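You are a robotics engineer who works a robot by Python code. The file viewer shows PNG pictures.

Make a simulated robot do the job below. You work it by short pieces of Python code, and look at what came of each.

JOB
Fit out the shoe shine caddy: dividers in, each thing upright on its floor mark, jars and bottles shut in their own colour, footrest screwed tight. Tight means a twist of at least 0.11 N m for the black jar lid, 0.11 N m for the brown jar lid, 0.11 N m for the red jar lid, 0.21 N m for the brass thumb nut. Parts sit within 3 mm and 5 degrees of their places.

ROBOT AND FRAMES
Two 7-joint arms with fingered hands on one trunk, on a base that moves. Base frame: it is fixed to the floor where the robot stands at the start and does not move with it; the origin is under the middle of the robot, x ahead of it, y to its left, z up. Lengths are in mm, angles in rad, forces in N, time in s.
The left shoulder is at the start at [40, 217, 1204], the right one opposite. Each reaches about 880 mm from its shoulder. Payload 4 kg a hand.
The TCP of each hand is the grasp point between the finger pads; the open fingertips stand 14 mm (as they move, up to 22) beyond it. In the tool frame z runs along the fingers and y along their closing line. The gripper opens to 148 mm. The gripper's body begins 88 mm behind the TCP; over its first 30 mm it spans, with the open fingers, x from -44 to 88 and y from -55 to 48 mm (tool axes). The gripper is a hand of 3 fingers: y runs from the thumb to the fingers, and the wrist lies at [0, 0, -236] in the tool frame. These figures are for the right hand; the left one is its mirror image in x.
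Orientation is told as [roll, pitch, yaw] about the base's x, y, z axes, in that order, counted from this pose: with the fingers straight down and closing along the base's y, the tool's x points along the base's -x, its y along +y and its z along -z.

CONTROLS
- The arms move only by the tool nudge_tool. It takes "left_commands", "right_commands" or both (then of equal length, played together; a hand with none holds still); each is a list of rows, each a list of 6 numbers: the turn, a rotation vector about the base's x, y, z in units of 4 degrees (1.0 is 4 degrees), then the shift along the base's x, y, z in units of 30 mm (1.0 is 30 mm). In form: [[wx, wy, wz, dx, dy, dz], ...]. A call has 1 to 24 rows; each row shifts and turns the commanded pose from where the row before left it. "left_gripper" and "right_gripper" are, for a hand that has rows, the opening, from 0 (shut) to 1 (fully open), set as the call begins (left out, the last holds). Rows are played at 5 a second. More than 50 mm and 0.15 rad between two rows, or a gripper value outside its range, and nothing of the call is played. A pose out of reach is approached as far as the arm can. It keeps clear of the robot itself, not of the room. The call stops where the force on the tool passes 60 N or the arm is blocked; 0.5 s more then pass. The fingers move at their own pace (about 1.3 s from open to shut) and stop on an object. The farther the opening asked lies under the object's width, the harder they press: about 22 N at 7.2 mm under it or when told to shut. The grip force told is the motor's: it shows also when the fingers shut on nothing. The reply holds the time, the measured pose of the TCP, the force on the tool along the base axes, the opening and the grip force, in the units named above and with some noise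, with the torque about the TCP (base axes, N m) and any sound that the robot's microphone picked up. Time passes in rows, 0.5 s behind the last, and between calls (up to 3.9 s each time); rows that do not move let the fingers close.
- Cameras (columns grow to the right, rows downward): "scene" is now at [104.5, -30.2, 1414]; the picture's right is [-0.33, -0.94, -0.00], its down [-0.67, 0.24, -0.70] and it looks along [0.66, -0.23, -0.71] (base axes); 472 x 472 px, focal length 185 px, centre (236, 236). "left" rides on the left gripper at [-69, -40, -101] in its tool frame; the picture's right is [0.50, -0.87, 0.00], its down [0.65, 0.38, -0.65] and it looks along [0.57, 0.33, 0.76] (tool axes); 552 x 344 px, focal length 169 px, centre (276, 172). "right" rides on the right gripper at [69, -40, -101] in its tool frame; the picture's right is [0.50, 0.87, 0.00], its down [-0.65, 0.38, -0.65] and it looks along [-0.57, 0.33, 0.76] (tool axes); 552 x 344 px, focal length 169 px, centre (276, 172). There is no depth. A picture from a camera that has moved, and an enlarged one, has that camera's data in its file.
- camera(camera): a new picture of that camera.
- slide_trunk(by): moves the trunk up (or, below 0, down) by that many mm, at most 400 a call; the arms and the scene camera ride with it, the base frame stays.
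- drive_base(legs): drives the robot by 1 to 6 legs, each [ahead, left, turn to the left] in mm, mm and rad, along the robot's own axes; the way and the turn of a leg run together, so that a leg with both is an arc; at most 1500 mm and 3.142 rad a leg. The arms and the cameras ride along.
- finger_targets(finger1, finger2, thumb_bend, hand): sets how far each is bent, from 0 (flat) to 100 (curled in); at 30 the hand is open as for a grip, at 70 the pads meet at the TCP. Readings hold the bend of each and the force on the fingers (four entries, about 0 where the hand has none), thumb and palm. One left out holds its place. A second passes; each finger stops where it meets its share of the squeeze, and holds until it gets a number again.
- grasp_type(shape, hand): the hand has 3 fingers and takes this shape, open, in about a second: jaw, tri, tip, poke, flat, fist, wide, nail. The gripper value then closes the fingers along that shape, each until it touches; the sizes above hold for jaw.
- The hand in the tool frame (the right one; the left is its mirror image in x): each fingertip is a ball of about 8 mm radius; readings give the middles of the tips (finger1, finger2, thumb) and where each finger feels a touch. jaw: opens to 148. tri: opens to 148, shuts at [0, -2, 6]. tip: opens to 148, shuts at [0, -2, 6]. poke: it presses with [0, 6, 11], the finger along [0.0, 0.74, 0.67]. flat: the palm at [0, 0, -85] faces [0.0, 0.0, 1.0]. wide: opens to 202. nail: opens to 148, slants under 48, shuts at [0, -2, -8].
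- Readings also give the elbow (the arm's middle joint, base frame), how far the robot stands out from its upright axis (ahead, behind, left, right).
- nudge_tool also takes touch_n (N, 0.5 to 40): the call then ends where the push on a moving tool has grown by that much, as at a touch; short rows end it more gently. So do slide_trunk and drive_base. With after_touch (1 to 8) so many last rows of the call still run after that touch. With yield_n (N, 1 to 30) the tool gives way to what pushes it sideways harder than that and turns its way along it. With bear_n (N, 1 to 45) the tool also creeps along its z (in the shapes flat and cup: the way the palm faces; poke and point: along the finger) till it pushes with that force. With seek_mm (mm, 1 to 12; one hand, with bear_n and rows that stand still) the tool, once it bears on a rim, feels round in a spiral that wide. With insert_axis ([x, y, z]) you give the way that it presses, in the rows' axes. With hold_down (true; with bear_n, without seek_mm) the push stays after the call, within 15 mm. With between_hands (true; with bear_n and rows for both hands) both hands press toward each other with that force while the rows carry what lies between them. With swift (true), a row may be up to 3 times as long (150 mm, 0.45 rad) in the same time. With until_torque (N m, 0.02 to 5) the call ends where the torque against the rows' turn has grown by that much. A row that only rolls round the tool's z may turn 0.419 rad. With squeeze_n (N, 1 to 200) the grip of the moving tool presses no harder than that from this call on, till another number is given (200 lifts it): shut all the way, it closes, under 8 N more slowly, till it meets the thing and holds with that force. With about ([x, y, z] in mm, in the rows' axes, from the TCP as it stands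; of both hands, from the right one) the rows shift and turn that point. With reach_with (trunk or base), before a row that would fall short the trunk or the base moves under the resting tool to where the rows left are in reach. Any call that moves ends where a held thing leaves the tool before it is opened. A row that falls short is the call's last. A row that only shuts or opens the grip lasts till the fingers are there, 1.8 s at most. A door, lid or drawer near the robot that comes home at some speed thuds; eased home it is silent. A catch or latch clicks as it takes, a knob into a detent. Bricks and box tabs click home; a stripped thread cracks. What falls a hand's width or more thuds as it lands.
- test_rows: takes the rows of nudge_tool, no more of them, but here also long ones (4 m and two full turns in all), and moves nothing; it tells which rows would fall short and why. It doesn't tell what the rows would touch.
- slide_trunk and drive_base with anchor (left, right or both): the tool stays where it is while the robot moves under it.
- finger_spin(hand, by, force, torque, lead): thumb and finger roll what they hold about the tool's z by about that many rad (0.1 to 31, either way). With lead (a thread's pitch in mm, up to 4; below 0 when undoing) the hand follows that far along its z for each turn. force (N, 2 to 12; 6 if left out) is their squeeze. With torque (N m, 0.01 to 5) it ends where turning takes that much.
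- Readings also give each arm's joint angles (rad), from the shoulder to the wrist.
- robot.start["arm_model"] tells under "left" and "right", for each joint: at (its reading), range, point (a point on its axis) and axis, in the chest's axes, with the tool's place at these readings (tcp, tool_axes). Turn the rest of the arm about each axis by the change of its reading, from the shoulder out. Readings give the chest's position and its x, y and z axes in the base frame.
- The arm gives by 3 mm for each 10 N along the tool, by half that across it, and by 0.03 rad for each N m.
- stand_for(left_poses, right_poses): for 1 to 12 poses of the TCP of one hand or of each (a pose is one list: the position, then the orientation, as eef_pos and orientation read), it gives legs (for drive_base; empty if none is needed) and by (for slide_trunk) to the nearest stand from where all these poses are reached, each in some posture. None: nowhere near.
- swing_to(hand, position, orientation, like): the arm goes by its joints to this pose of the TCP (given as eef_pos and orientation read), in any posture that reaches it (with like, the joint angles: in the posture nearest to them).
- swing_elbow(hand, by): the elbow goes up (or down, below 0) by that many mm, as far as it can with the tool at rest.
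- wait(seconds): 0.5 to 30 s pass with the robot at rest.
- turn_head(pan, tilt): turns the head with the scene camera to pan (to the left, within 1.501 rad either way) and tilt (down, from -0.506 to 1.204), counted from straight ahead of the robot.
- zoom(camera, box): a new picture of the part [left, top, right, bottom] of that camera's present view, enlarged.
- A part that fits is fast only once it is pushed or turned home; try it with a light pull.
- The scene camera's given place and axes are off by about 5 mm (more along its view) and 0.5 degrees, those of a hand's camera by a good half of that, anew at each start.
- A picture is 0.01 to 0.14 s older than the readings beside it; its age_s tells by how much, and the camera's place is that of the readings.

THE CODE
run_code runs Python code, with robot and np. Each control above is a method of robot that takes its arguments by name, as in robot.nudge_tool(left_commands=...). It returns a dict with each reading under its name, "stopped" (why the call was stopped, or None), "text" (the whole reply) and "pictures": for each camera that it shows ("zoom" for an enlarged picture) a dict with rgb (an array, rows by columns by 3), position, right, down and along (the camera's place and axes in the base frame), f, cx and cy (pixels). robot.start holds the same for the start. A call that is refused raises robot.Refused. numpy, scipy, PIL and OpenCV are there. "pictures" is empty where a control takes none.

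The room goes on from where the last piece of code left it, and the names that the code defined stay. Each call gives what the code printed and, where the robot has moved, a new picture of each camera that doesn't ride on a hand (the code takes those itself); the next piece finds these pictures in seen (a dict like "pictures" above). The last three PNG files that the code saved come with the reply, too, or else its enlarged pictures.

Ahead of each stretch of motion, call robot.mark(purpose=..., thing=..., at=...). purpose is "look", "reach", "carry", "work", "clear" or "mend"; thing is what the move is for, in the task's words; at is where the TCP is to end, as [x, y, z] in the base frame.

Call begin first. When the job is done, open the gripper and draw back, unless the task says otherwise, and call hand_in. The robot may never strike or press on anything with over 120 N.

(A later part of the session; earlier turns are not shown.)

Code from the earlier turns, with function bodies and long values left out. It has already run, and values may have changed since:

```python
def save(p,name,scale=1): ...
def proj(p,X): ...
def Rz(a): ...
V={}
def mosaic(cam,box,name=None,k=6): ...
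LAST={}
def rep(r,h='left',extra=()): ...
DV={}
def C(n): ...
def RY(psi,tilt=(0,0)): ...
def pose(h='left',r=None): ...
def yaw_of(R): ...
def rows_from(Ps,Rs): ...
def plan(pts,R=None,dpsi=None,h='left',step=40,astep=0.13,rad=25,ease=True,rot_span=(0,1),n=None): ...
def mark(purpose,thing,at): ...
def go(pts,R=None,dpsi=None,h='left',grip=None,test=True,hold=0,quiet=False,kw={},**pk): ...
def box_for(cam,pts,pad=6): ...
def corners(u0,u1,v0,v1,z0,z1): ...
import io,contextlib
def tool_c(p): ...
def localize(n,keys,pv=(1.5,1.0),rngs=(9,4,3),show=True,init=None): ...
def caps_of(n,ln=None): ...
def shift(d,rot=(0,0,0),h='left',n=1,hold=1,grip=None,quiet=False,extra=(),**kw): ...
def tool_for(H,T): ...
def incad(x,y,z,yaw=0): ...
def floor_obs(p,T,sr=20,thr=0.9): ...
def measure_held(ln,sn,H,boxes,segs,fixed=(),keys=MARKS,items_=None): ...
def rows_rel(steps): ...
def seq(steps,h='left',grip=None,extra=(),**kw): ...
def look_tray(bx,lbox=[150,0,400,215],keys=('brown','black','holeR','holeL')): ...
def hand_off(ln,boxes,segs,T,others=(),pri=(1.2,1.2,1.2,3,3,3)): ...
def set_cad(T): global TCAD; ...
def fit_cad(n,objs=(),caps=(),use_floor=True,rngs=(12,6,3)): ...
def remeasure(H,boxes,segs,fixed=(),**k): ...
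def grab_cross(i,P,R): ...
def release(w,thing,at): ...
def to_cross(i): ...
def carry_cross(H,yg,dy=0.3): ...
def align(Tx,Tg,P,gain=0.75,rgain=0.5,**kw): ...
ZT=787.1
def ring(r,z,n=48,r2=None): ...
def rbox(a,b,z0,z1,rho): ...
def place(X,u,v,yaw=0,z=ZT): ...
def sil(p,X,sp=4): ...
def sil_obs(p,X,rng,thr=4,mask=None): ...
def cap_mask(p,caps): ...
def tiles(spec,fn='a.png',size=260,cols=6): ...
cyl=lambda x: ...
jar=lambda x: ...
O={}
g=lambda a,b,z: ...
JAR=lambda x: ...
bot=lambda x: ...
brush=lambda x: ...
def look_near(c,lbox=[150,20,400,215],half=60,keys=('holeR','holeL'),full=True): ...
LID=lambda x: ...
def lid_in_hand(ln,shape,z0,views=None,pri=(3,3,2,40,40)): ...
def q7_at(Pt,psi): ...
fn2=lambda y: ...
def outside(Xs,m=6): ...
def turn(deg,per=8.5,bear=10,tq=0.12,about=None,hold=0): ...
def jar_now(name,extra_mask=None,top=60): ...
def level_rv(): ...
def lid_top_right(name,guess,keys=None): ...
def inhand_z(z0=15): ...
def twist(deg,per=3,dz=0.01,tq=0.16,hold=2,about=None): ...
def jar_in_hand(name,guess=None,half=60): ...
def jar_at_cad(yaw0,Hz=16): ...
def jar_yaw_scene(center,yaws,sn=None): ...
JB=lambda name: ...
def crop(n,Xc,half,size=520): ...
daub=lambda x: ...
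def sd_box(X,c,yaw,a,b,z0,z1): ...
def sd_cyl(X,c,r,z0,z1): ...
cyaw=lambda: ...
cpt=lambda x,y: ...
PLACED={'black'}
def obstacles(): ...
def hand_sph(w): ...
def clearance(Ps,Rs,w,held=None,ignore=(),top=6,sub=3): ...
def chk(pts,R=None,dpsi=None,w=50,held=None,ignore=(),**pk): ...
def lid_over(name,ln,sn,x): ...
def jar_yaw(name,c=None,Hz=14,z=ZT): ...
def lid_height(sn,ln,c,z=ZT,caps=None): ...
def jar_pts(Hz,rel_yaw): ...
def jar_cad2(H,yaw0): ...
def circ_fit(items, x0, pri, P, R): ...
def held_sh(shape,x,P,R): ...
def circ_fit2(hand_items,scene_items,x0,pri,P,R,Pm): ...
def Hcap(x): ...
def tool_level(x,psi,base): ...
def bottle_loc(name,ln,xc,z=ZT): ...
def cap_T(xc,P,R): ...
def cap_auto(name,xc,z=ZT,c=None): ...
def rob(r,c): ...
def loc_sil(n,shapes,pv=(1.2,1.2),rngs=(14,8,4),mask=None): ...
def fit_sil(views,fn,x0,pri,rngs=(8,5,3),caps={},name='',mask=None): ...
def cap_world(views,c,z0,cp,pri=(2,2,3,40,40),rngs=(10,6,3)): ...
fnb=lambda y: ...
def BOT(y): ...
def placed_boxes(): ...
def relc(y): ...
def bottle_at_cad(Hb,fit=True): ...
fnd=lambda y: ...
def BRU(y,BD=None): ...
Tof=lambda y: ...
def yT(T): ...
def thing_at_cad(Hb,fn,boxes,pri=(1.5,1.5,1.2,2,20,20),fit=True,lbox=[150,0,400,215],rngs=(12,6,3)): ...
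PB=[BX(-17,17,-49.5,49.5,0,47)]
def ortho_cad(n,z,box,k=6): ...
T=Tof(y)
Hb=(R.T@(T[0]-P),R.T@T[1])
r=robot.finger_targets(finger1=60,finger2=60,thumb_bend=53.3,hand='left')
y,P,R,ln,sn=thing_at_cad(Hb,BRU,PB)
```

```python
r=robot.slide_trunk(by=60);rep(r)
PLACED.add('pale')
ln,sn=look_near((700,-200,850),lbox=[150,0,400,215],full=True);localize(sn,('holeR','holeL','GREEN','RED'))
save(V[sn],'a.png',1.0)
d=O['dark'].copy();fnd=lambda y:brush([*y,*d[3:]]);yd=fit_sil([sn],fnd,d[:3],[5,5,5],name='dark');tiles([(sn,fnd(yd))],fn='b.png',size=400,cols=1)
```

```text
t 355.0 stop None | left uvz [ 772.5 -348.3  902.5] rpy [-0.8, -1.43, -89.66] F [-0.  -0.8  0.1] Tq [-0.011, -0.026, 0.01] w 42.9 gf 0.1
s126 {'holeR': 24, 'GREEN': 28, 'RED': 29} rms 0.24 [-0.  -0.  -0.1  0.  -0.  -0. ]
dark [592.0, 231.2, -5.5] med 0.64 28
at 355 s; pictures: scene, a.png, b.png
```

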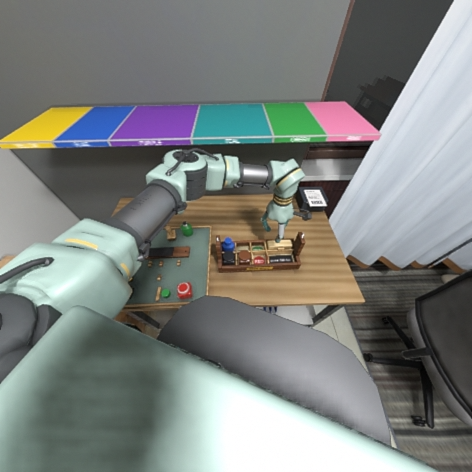

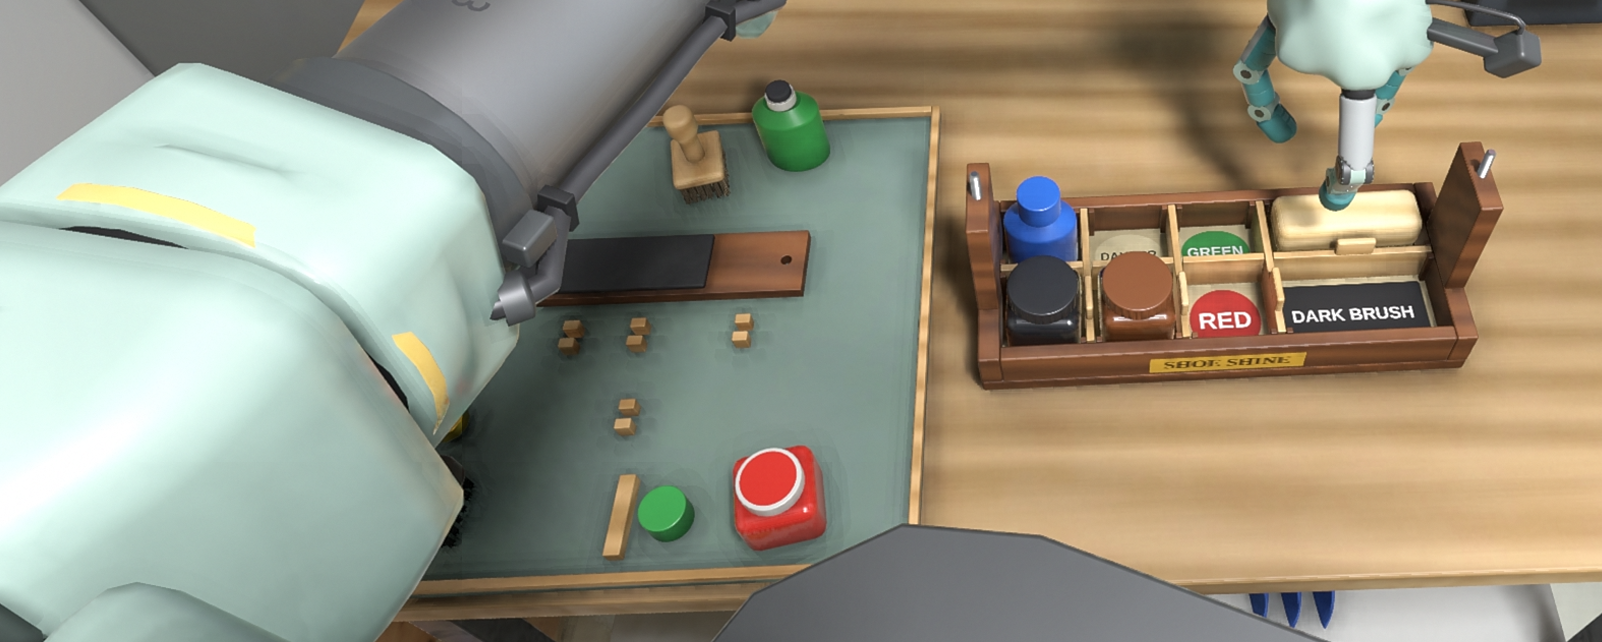

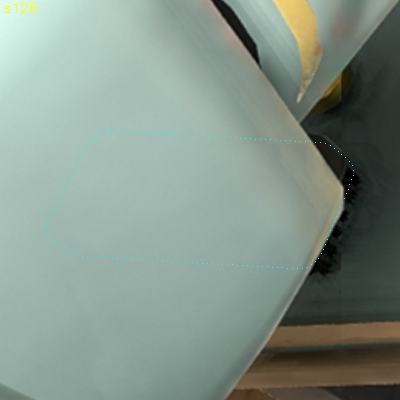

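```python
c=O['dark'];Rb=Rz(np.radians(c[2]));G=np.r_[c[:2],ZT+46.8]+Rb@[-18.5,24.5,0];psi=c[2]+90;print(G,psi)
pts=[(690,-290,915),(618,-180,918),(612,-40,908),(590,180,885),G+[0,-4,36],G+[0,0,21]]
pk=dict(step=42,rad=40,astep=0.149,rot_span=(0,1))
dp=psi-yaw_of(pose()[1])
chk(pts,RY(psi),dp,89,**pk)
Ps,Rs=plan(pts,RY(psi),dp,**pk);print(robot.test_rows(left_commands=rows_from(Ps,Rs)[:24])['text'])
```

```text
[575.9 259.3 833.9] 87.7
clear: [('dark', 11.0, [576, 259, 855]), ('post+1', 16.4, [617, -148, 916]), ('bars', 43.6, [576, 259, 855]), ('brown', 44.6, [708, -301, 912]), ('redlid', 45.2, [576, 259, 855]), ('post-1', 45.9, [766, -343, 904])] 23 rows
every row is in reach
left fingertips at the last pose, as now bent (base frame): [[630.0, 38.0, 850.0], [610.0, -3.0, 850.0], [668.0, -5.0, 850.0]]
at 355 s; pictures: scene
```

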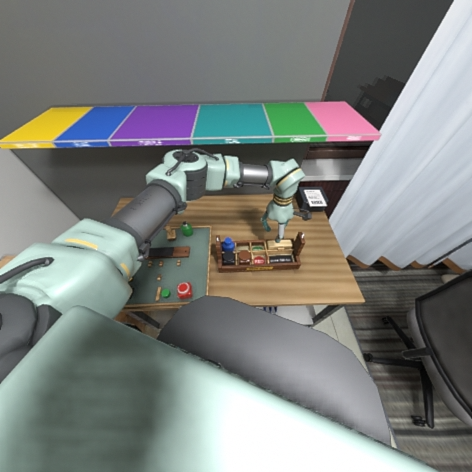

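```python
mark('reach','dark brush',G)
r=go(pts,RY(psi),dp,grip=89,hold=1,**pk)
ln,sn=look_near((593,234,830),lbox=[130,0,420,260],full=False,half=70)
P,R=loc_sil(ln,brush(O['dark']),pv=(1.2,1.0))
yy=fit_sil([ln,sn],brush,O['dark'],[1,1,2,2,2,2,1,1],caps={ln:caps_of(ln),sn:caps_of(ln)},name='dark')
tiles([(ln,brush(yy)),(sn,brush(yy))],size=700,cols=2);print(LAST['left_bend'],LAST['left_fingertips'],LAST['left_joint angles'])
```

```text
t 360.9 stop None | left uvz [576.7 259.3 855.2] rpy [0.11, 0.11, 87.44] F [ 0.6 -0.5  0.3] Tq [-0.024, -0.021, -0.02] w 89.5 gf 0.1
l127 loc [-0.1 -0.  -0.3 -1.3 -0.8  0.6] med 0.26 415 tool [576.1 259.9 855.6]
dark [593.4, 234.2, -2.1, 43.8, 97.8, 18.8, 45.9, 7.1] med 0.16 505
[46.0, 46.0, 46.0] [[-44.8, 26.1, 6.0], [44.8, 25.4, 6.2], [0.1, -52.6, 5.7]] [0.88, 1.85, -1.752, 2.121, -2.155, 0.888, 0.52]
at 361 s; pictures: scene, a.png
```

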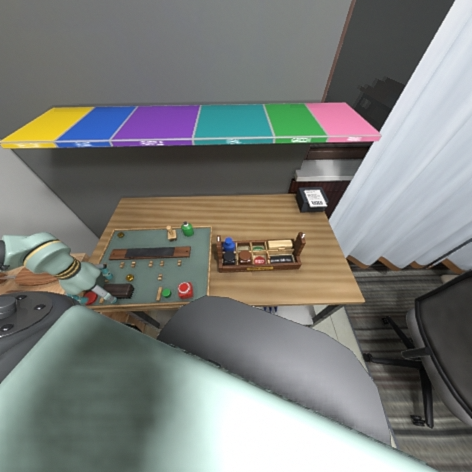

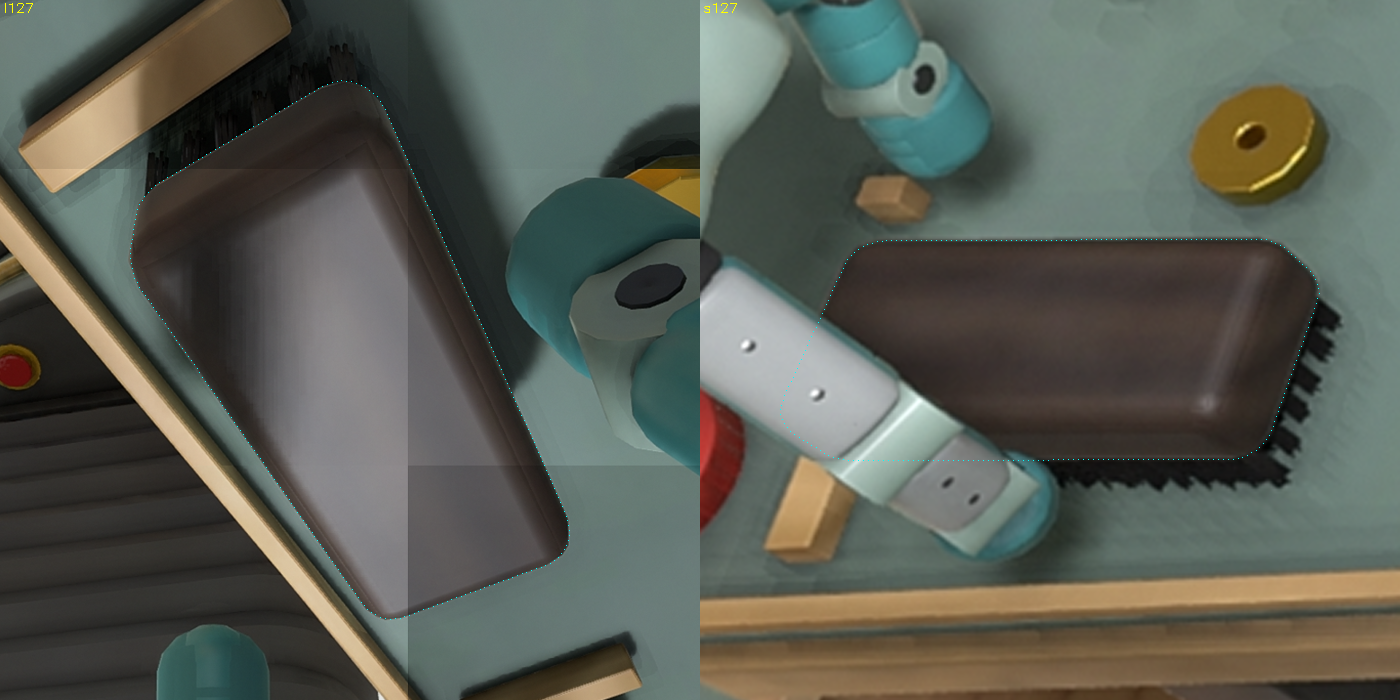

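```python
m=mosaic('left',box_for('left',corners(540,640,280,380,785,805)),'lred');m['state']=dict(LAST);DV['lred']=DV[ln].copy();save(m,'b.png',0.9)
O['dark']=yy;c=yy;Rb=Rz(np.radians(c[2]));G=np.r_[c[:2],ZT+47]+Rb@[-18.5,24,0];d=G-P;print(d)
r=seq([(d[0]*.7,d[1]*.7,-6,0,0,0.4),(0,0,-9),(0,0,d[2]+15)],touch_n=3)
r=robot.finger_targets(finger1=66.5,finger2=66.5,thumb_bend=51.2,hand='left');rep(r,'left',('left_fingertips','left_finger forces','left_bend','left_touch'))
ln,sn=look_near((593,234,830),lbox=[130,0,420,260],full=False,half=70);P,R=tool_c(C(ln))
BD=O['dark'][3:].copy()
y=fit_sil([ln,sn],BRU,[c[0],c[1],ZT,c[2],0,0],[3,3,1,4,20,40],rngs=(20,12,6,3),caps={ln:caps_of(ln),sn:caps_of(ln)},name='dark')
tiles([(ln,BRU(y)),(sn,BRU(y))],size=700,cols=2);print(P)
```

```text
[ -0.3  -1.1 -21.5]
t 362.2 stop None | left uvz [575.4 259.  835.8] rpy [0.29, 0.06, 87.9] F [-0.3  0.2 -0.8] Tq [0.025, -0.033, 0.0] w 89.5 gf 0.1
t 363.7 stop None | left uvz [575.2 258.9 835.6] rpy [0.29, 0.06, 87.9] F [ 0.6  0.5 -0.3] Tq [-0.013, 0.005, 0.02] w 47.1 gf 2.0
    left_fingertips [[-21.1, 13.9, 7.7], [18.9, 11.2, 6.4], [0.2, -45.3, 4.8]]
    left_finger forces [1.9, 0.5, 0.0, 0.0, 2.0, 0.0]
    left_bend [60.0, 62.0, 50.0]
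    left_touch [[-18.4, 7.6, 7.5], [19.4, 3.5, 7.2], [0.5, -37.9, 6.3]]
dark [591.1, 230.4, 786.5, -0.9, -130.2, 41.7] med 0.86 287
[574.  258.8 835.4]
at 364 s; pictures: scene, b.png, a.png
```

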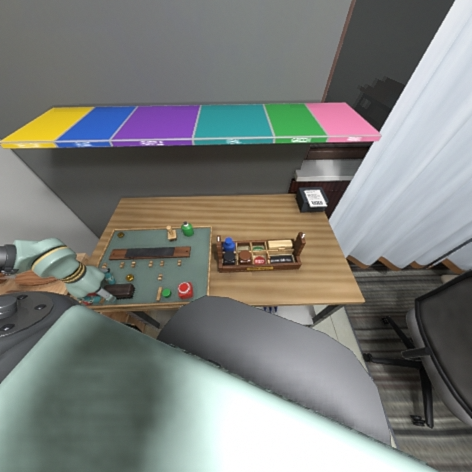

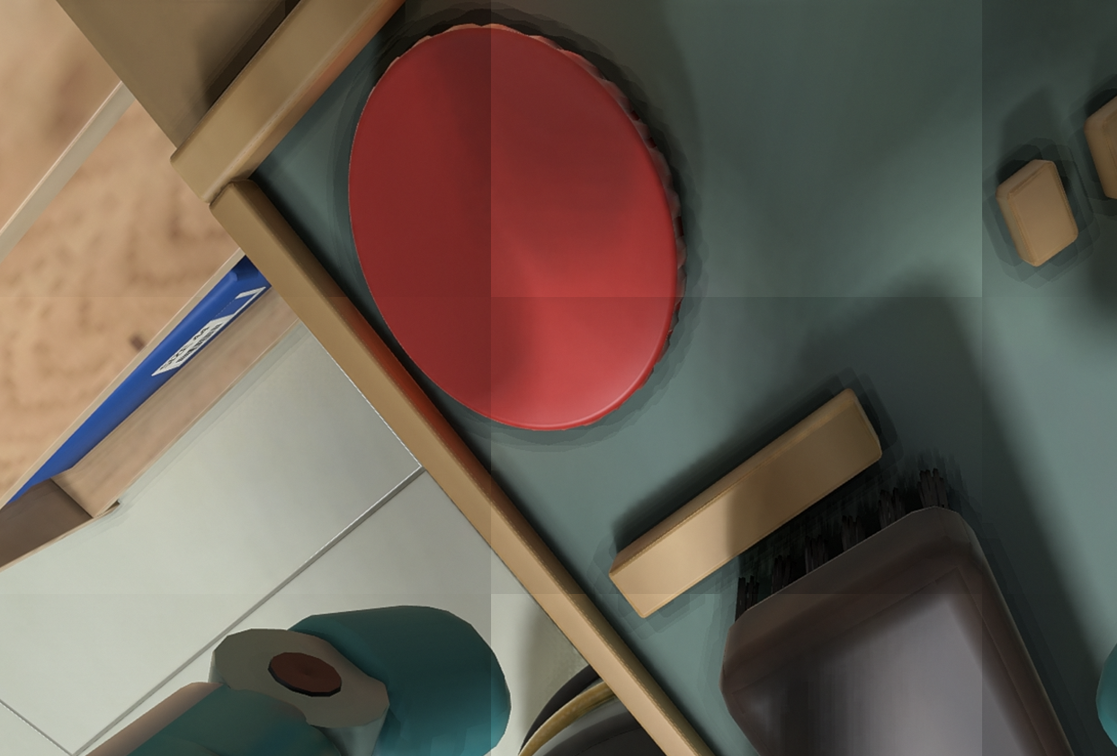

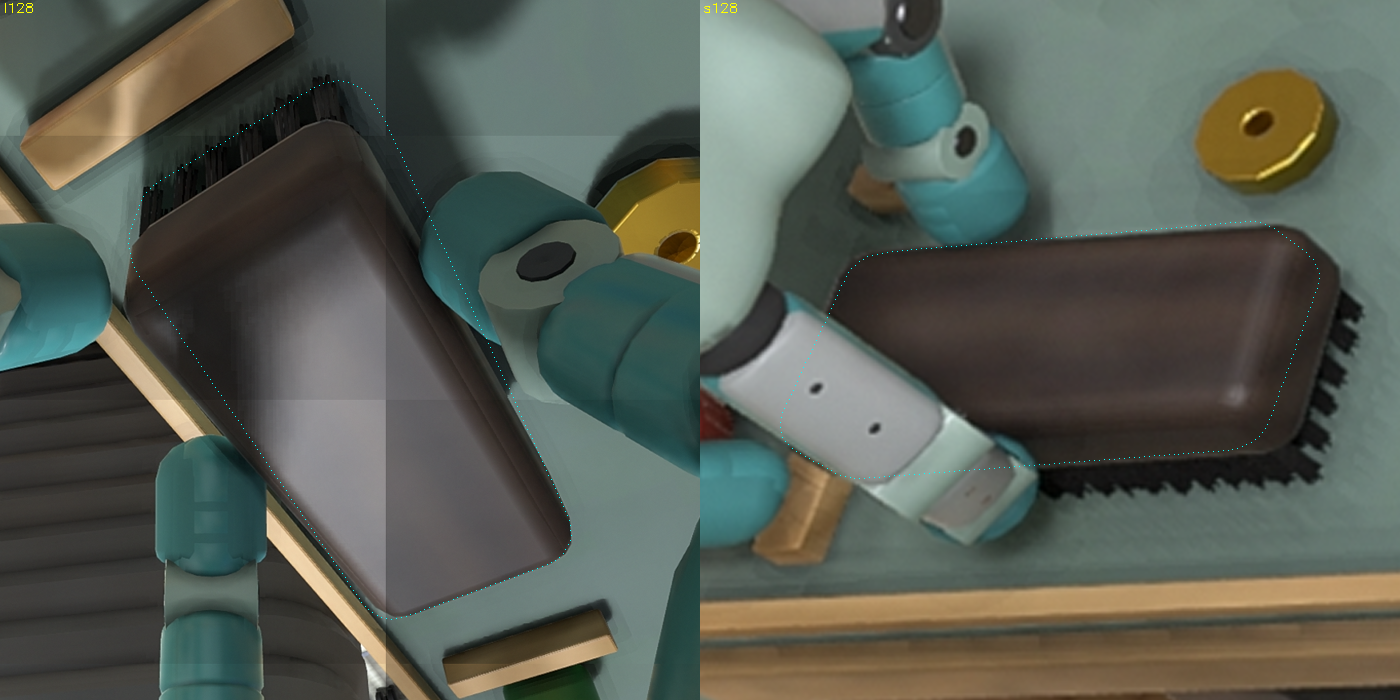

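```python
r=robot.camera(camera='left');print([k for k in r])
if 'left_bend' in r: rep(r,'left',('left_fingertips','left_finger forces','left_bend','left_touch'))
ln,sn=look_near((593,234,830),lbox=[130,0,420,260],full=False,half=70);P,R=tool_c(C(ln))
y=fit_sil([ln,sn],BRU,[591.5,229,ZT,-1,0,0],[3,4,1,4,20,40],rngs=(20,12,6,3),caps={ln:caps_of(ln),sn:caps_of(ln)},name='dark')
tiles([(ln,BRU(y)),(sn,BRU(y))],size=700,cols=2);print(P,R.T@(y[:3]-P))
```

```text
['stopped', 'text', 'taken', 'pictures']
dark [590.6, 230.7, 787.9, 2.0, -1.8, 4.4] med 0.2 448
[574.  258.8 835.4] [ 27.6 -17.9  47.3]
at 364 s; pictures: a.png
```

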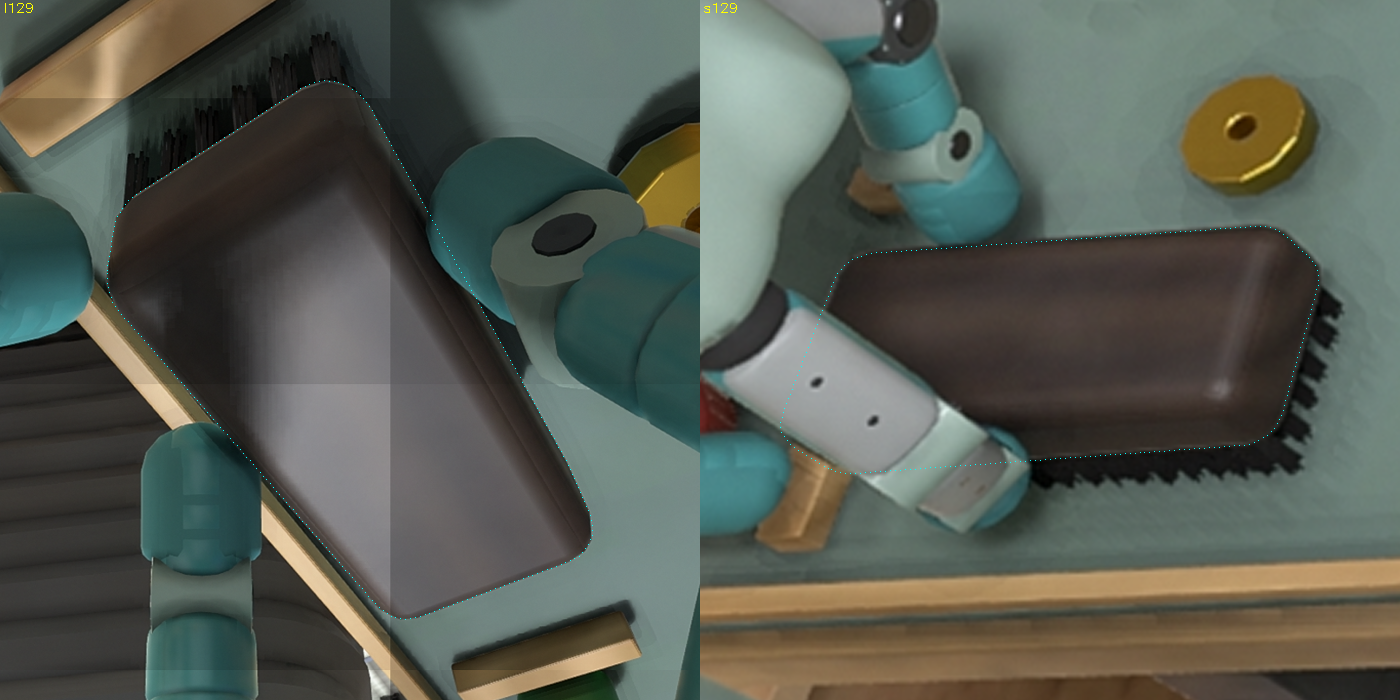

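```python
r=robot.wait(seconds=0.5);rep(r,'left',('left_fingertips','left_finger forces','left_bend','left_touch'))
ln,sn=look_near((593,234,830),lbox=[130,0,420,260],full=False,half=70);P,R=tool_c(C(ln))
y=fit_sil([ln,sn],BRU,y,[3,4,1,4,20,40],rngs=(20,12,6,3),caps={ln:caps_of(ln),sn:caps_of(ln)},name='dark')
tiles([(ln,BRU(y)),(sn,BRU(y))],size=700,cols=2);print(P,R.T@(y[:3]-P))
```

```text
t 364.2 stop None | left uvz [575.3 259.  835.6] rpy [0.29, 0.06, 87.9] F [-0.5  0.9  0.3] Tq [-0.033, -0.025, 0.0] w 45.4 gf 9.5
    left_fingertips [[-16.1, 11.2, 6.7], [12.2, 8.4, 7.1], [0.2, -45.4, 6.0]]
    left_finger forces [6.4, 3.9, 0.0, 0.0, 8.8, 0.0]
    left_bend [63.0, 67.0, 49.0]
    left_touch [[-14.9, 5.5, 7.5], [10.7, 2.0, 6.4], [1.0, -40.9, 6.4]]
dark [590.7, 227.0, 787.4, 3.4, -17.7, 22.1] med 0.92 176
[574.1 258.8 835.4] [ 31.4 -18.   47.8]
at 364 s; pictures: scene, a.png
```

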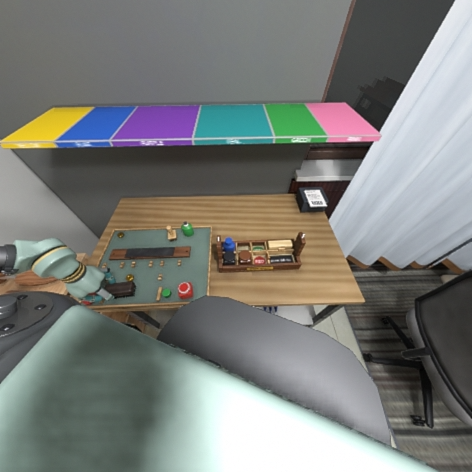

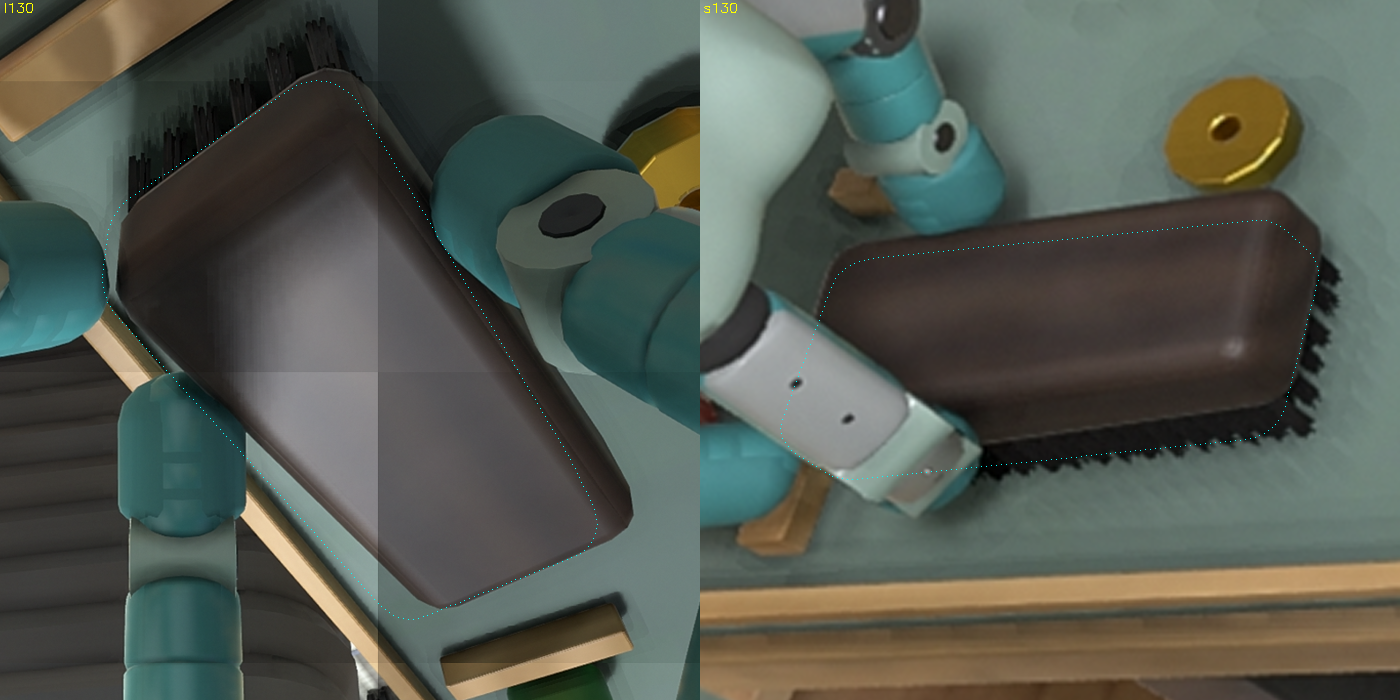

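```python
y=fit_sil([ln,sn],BRU,[594.5,227,787.2,6.5,0,0],[3,4,1,4,20,40],rngs=(20,12,6,3),caps={ln:caps_of(ln),sn:caps_of(ln)},name='dark')
tiles([(ln,BRU(y)),(sn,BRU(y))],size=600,cols=2);print(P,R.T@(y[:3]-P))
```

```text
dark [595.2, 228.8, 788.9, 6.5, 6.7, 25.4] med 0.26 426
[574.1 258.8 835.4] [ 29.4 -22.4  46.3]
at 364 s; pictures: a.png
```

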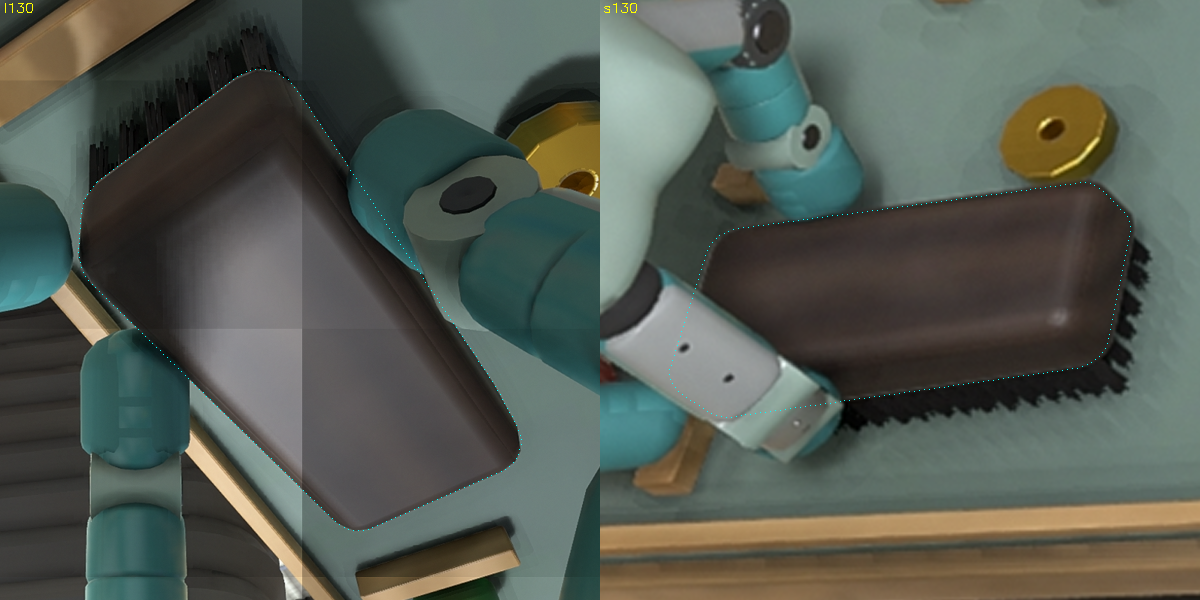

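```python
mark('mend','dark brush',(572.6,250,834.5))
r=robot.finger_targets(finger1=61,finger2=61,thumb_bend=46.3,hand='left');rep(r,'left',('left_fingertips','left_finger forces','left_bend','left_touch'))
ln,sn=look_near((593,234,830),lbox=[130,0,420,260],full=False,half=70);P,R=tool_c(C(ln))
y=fit_sil([ln,sn],BRU,[594.5,228.8,787.2,6.5,0,0],[3,4,1,4,10,10],rngs=(20,12,6,3),caps={ln:caps_of(ln),sn:caps_of(ln)},name='dark')
G=np.r_[y[:2],y[2]+47]+Rz(np.radians(y[3]))@[-20,23.5,0];d=G-P;dy=y[3]+90-yaw_of(R);print(d,dy)
tiles([(ln,BRU(y)),(sn,BRU(y))],size=500,cols=2)
```

```text
t 365.1 stop None | left uvz [575.4 258.8 835.7] rpy [0.29, 0.06, 87.9] F [ 0.6  0.5 -0.6] Tq [0.041, 0.006, -0.04] w 53.7 gf 0.0
    left_fingertips [[-20.8, 12.7, 5.9], [20.3, 11.9, 5.4], [0.6, -53.5, 6.5]]
    left_finger forces [0.1, 0.0, 0.0, 0.1, 0.1, 0.0]
    left_bend [61.0, 61.0, 46.0]
    left_touch None
dark [597.3, 226.0, 786.2, 7.2, -28.1, -11.3] med 0.49 461
[  0.3 -11.8  -2.3] 9.085051679910094
at 365 s; pictures: scene, a.png
```

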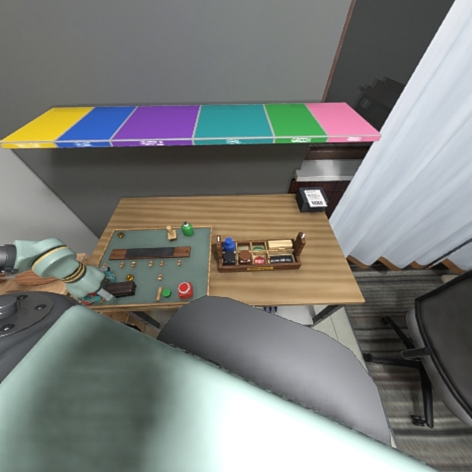

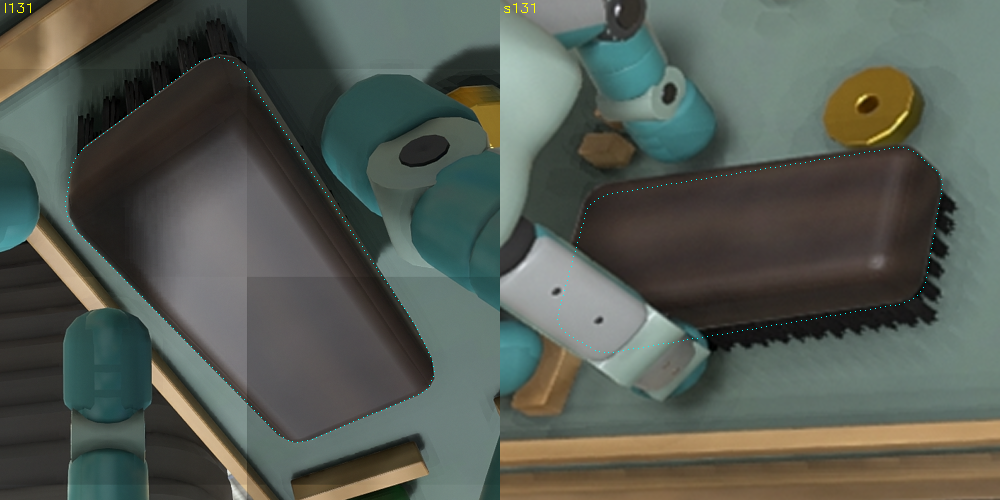

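```python
fnd=lambda y:brush([*y,*BD]);yd=fit_sil([sn],fnd,[597.5,227,7.2],[3,3,3],caps={sn:caps_of(ln)},name='dark');O['dark'][:3]=yd
P,R=loc_sil(ln,fnd(yd),pv=(1.2,1.0))
yd=fit_sil([ln,sn],fnd,yd,[1,1,3],caps={sn:caps_of(ln),ln:caps_of(ln)},name='dark')
G=np.r_[yd[:2],ZT+47]+Rz(np.radians(yd[2]))@[-20,23.8,0];d=G-P;dy=yd[2]+90-yaw_of(R);print(d,dy)
r=shift(d*[.9,.95,.8],(0,0,dy),n=2,hold=1,extra=('left_touch',))
ln,sn=look_near((593,234,830),lbox=[130,0,420,260],full=False,half=70)
P,R=loc_sil(ln,fnd(yd),pv=(1.2,1.0));print(Rz(np.radians(-yd[2]))@(P-[*yd[:2],ZT]),yaw_of(R)-90-yd[2])
tiles([(ln,fnd(yd)),(sn,fnd(yd))],size=500,cols=2)
```

```text
dark [598.4, 227.2, 9.2] med 0.8 97
l131 loc [ 0.   0.  -0.3 -0.2  0.1  0.8] med 1.24 263 tool [573.7 258.3 835. ]
dark [598.6, 227.2, 9.7] med 1.02 303
[  1.1 -10.9  -0.9] 11.602690708936095
t 366.1 stop None | left uvz [576.9 247.8 833.8] rpy [0.4, 0.06, 99.42] F [ 0.5 -0.6 -0.4] Tq [0.013, -0.005, 0.01] w 54.0 gf 0.0
    left_touch None
l132 loc [ 0.2  0.   0.   0.3 -0.2  0.8] med 1.17 206 tool [576.2 248.  833.7]
[-18.5  24.2  46.6] -0.22723779892117157
at 366 s; pictures: scene, a.png
```

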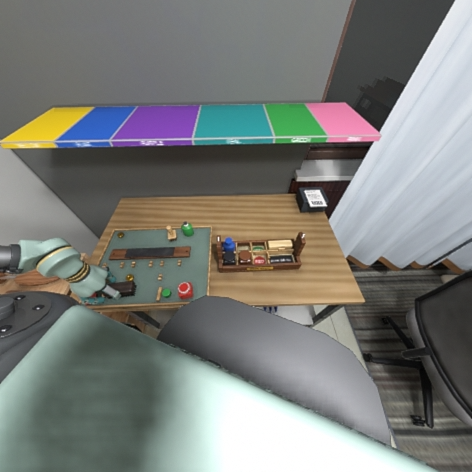

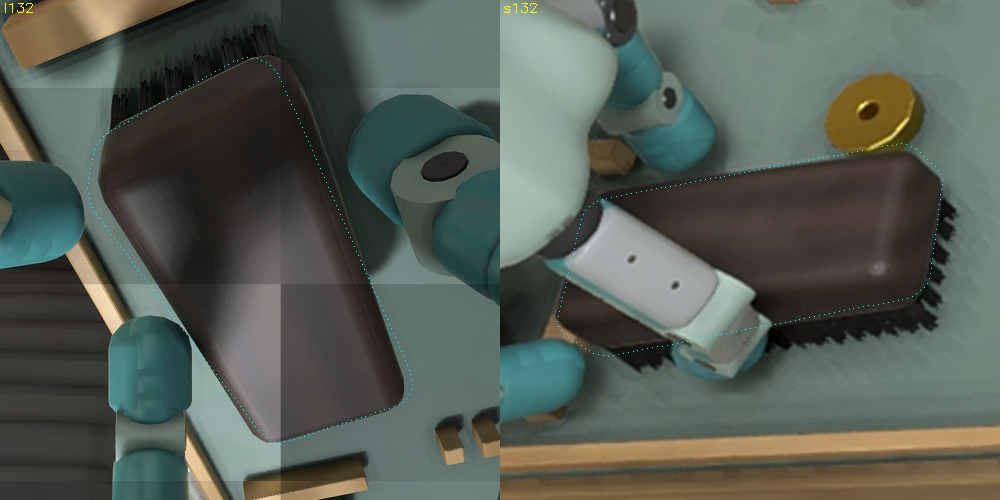

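```python
DV[ln]=np.zeros(6)
yd=fit_sil([sn],fnd,[597.8,227,7.0],[3,3,1.5],rngs=(6,4,3),caps={sn:caps_of(ln)},name='dark')
P,R=loc_sil(ln,fnd(yd),pv=(1.2,1.0),rngs=(20,12,6,4))
yd=fit_sil([ln,sn],fnd,yd,[1,1,3],caps={sn:caps_of(ln),ln:caps_of(ln)},name='dark')
print(Rz(np.radians(-yd[2]))@(P-[*yd[:2],ZT]),yaw_of(R)-90-yd[2])
tiles([(ln,fnd(yd)),(sn,fnd(yd))],size=600,cols=2)
```

```text
dark [598.2, 227.4, 8.9] med 0.65 92
l132 loc [ 0.  -0.2 -0.2 -1.6  0.3  1.3] med 1.19 308 tool [574.1 248.  833.7]
dark [598.0, 227.5, 8.0] med 0.96 368
[-20.9  23.6  46.6] 1.5054263047627998
at 366 s; pictures: a.png
```

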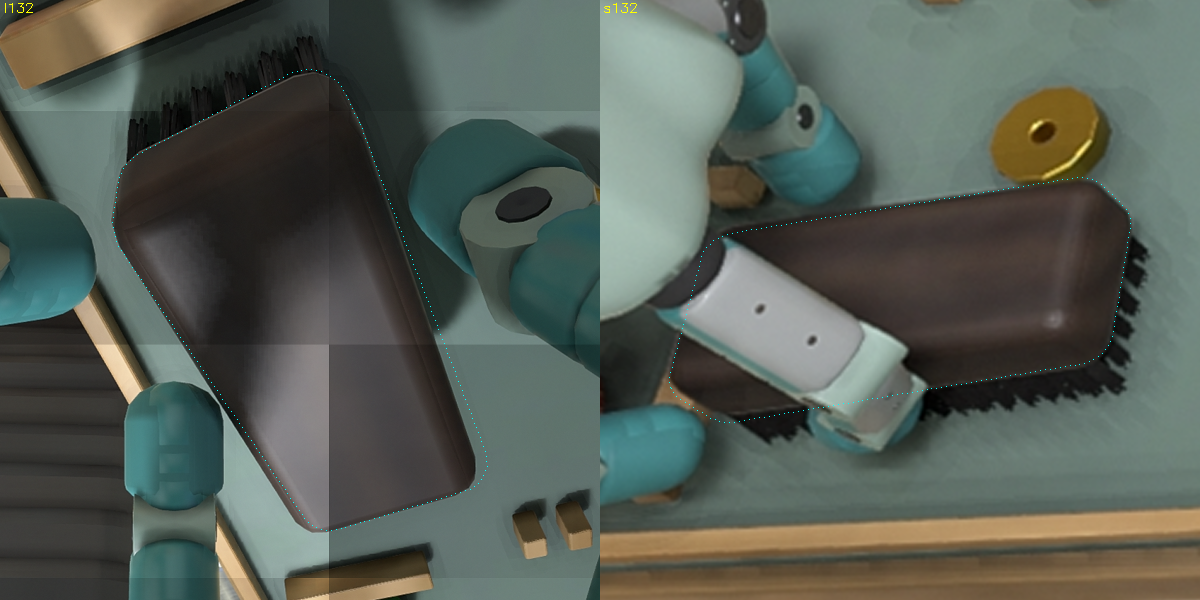

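```python
cp=caps_of(ln)
def score(n,Xs,cp,tol=1.2):
    p=C(n);s=0
    for X in Xs:
        q,nn=sil_obs(p,X,3,mask=cap_mask(p,cp))
        if len(q): s+=(np.abs((nn@proj(p,X).T).max(1)-np.sum(nn*q,1))<tol).sum()
    return s
res=[]
for y0 in (4,5,6,7):
    DV[ln]=np.zeros(6)
    with contextlib.redirect_stdout(io.StringIO()):
        yd=fit_sil([sn],fnd,[597.6,227.3,y0],[3,3,.1],rngs=(6,4,3),caps={sn:cp});loc_sil(ln,fnd(yd),pv=(1.2,1.0),rngs=(20,12,6,4))
    res.append((score(ln,fnd(yd),cp)+score(sn,fnd(yd),cp),yd,DV[ln].copy()));print(res[-1])
_,yd,DV[ln]=max(res,key=lambda t:t[0]);P,R=tool_c(C(ln))
print(Rz(np.radians(-yd[2]))@(P-[*yd[:2],ZT]),yaw_of(R)-90-yd[2])
tiles([(ln,fnd(yd)),(sn,fnd(yd))],size=600,cols=2)
```

```text
(np.int64(155), array([598.9, 227.2,   4.1]), array([ 0.2, -0.2,  0.4,  1.3, -0.5,  0.6]))
(np.int64(239), array([598.5, 227.4,   5.2]), array([-0. , -0.2,  0.5,  0.3, -0.4,  0.7]))
(np.int64(492), array([598.4, 227.3,   6.2]), array([ 0.1, -0.2,  0.3, -0.3, -0.1,  0.9]))
(np.int64(276), array([598.4, 227.2,   7. ]), array([-0. ,  0.3, -0.5, -0.6, -0. ,  1. ]))
[-20.5  23.1  46.6] 3.301138574676818
at 366 s; pictures: a.png
```

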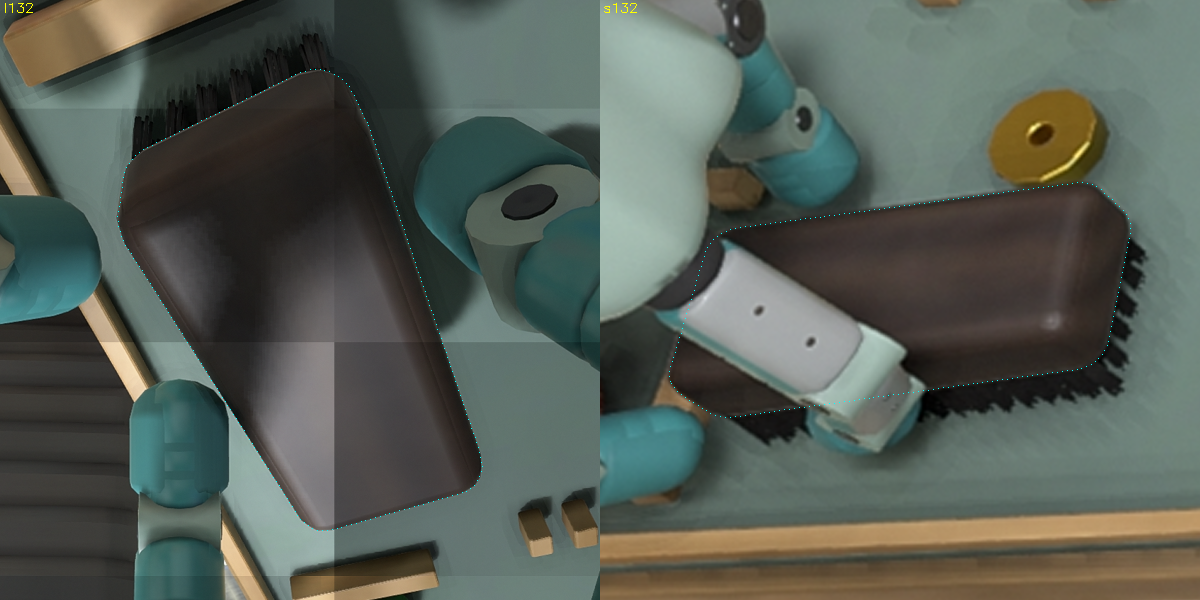

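```python
O['dark'][:3]=yd
r=shift((0.3,0.5,0.3),(0,0,-3.3),hold=0)
r=robot.finger_targets(finger1=67,finger2=67,thumb_bend=51.3,hand='left');rep(r,'left',('left_fingertips','left_finger forces','left_bend','left_touch'))
def fit_scan(views,fn,y0,pri,cp,dy=(-2,-1,0,1,2),iy=3,name='',rngs=(12,6,3)):
    best=None
    for d_ in dy:
        x0=np.array(y0,float);x0[iy]+=d_;pr=np.array(pri,float);pr[iy]=0.25
        with contextlib.redirect_stdout(io.StringIO()): y=fit_sil(views,fn,x0,pr,rngs=rngs,caps={n:cp for n in views})
        s=sum(score(n,fn(y),cp) for n in views)
        if best is None or s>best[0]: best=(s,y)
    print(name,best[0],np.round(best[1],1).tolist());return best[1]
ln,sn=look_near((593,234,830),lbox=[130,0,420,260],full=False,half=70);P,R=tool_c(C(ln))
y=fit_scan([ln,sn],BRU,[*yd[:2],ZT,yd[2],0,0],[3,3,1,4,8,20],caps_of(ln),name='dark');print(R.T@(y[:3]-P))
tiles([(ln,BRU(y)),(sn,BRU(y))],size=600,cols=2)
```

```text
t 366.7 stop None | left uvz [577.5 247.8 833.7] rpy [0.17, 0.11, 96.5] F [0.4 0.4 0.2] Tq [0.004, -0.009, 0.01] w 54.0 gf 0.1
t 367.7 stop None | left uvz [577.2 248.3 834.7] rpy [0.06, 0.06, 96.38] F [ 0.7 -0.1  2. ] Tq [0.024, -0.055, 0.03] w 42.1 gf 10.8
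    left_fingertips [[-16.0, 11.1, 9.2], [14.8, 10.4, 8.6], [0.2, -43.1, 7.2]]
    left_finger forces [4.4, 5.4, 0.1, 0.0, 11.0, 0.0]
    left_bend [63.0, 63.0, 51.0]
    left_touch [[-15.5, 4.9, 9.0], [14.8, 5.1, 9.3], [0.4, -38.7, 6.4]]
dark 343 [598.7, 225.7, 786.6, 6.8, -6.8, -9.7]
[ 23.8 -18.2  47.3]
at 368 s; pictures: scene, a.png
```

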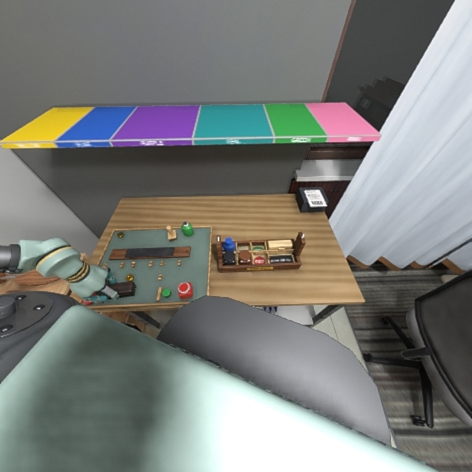

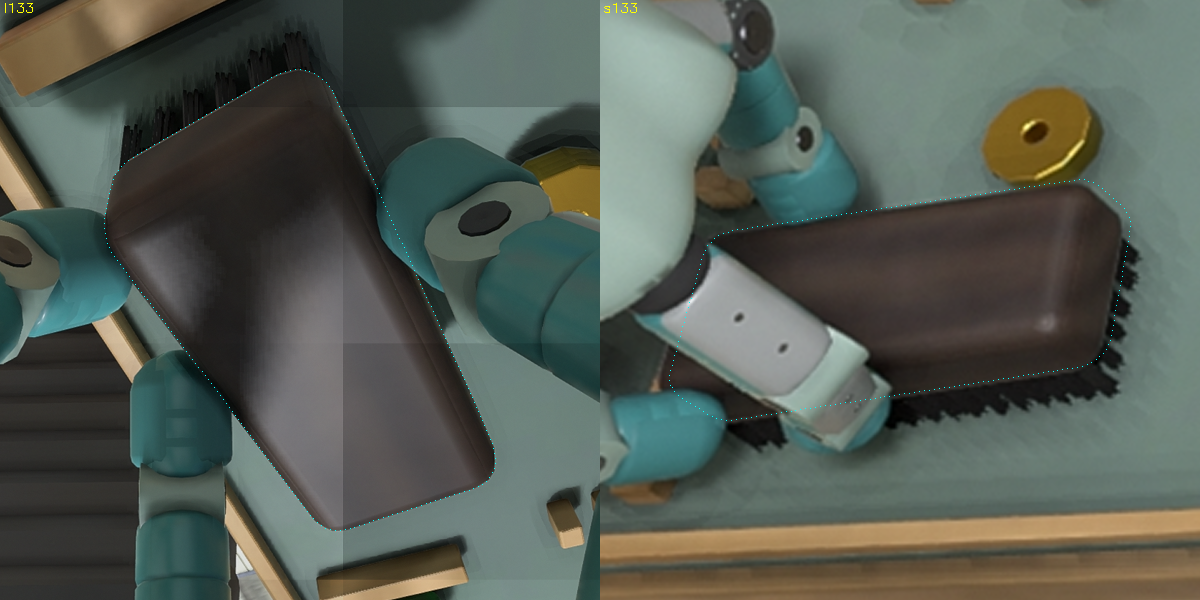

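```python
mark('carry','dark brush',(684,-351,844))
r=seq([(0,0,0),(0,0,4),(0,0,9),(1,-2,10)],extra=('left_finger forces','left_fingertips','left_bend'))
ln,sn=look_near((593,234,850),lbox=[130,0,420,260],full=False,half=70);P,R=tool_c(C(ln))
y=fit_scan([ln],BRU,[*(P+R@[23.8,-19,47.3]),yd[2],0,0],[3,3,2,4,15,20],caps_of(ln),name='dark');print(R.T@(y[:3]-P))
tiles([(ln,BRU(y)),(sn,BRU(y))],size=600,cols=2)
T=Tof(y);Hb=(R.T@(T[0]-P),R.T@T[1])
held=(np.r_[BRU(y)[0][::2],(BRU(y)[0][::2]-[0,0,19])]-P)@R
Pg,Rg=tool_for(Hb,incad(-27,-87,52,0));print(Pg,yaw_of(Rg))
pts=[(590,225,895),(612,0,915),(618,-170,918),(655,-300,910),Pg]
pk=dict(step=40,rad=40)
chk(pts,Rg,None,50,held=held,ignore=('dark',),**pk)
Ps,Rs=plan(pts,Rg,**pk);print(robot.test_rows(left_commands=rows_from(Ps,Rs)[:24])['text'])
```

```text
t 369.0 stop None | left uvz [579.2 246.9 857. ] rpy [0.17, 0.06, 96.38] F [-0.3 -0.7  0.2] Tq [0.02, 0.03, -0.03] w 42.1 gf 10.4
    left_finger forces [4.6, 5.9, 0.0, 0.0, 10.5, 0.0]
    left_fingertips [[-15.8, 11.8, 9.0], [14.8, 10.4, 8.6], [0.2, -43.4, 5.6]]
    left_bend [62.0, 63.0, 51.0]
dark 265 [598.7, 225.8, 808.6, 6.5, -7.6, -34.8]
[ 24.  -18.2  47.4]
[ 684.4 -347.2  896.8] 90.41890387896412
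clear: [('tabs', 9.5, [684, -347, 897]), ('post-1', 9.8, [684, -347, 897]), ('brown', 14.6, [644, -261, 912]), ('caddy', 21.9, [684, -347, 897]), ('pale', 22.3, [684, -347, 897]), ('bars', 22.3, [579, 247, 857])] 18 rows
every row is in reach
left fingertips at the last pose, as now bent (base frame): [[487.0, -569.0, 889.0], [476.0, -598.0, 888.0], [532.0, -605.0, 889.0]]
at 369 s; pictures: scene, a.png
```

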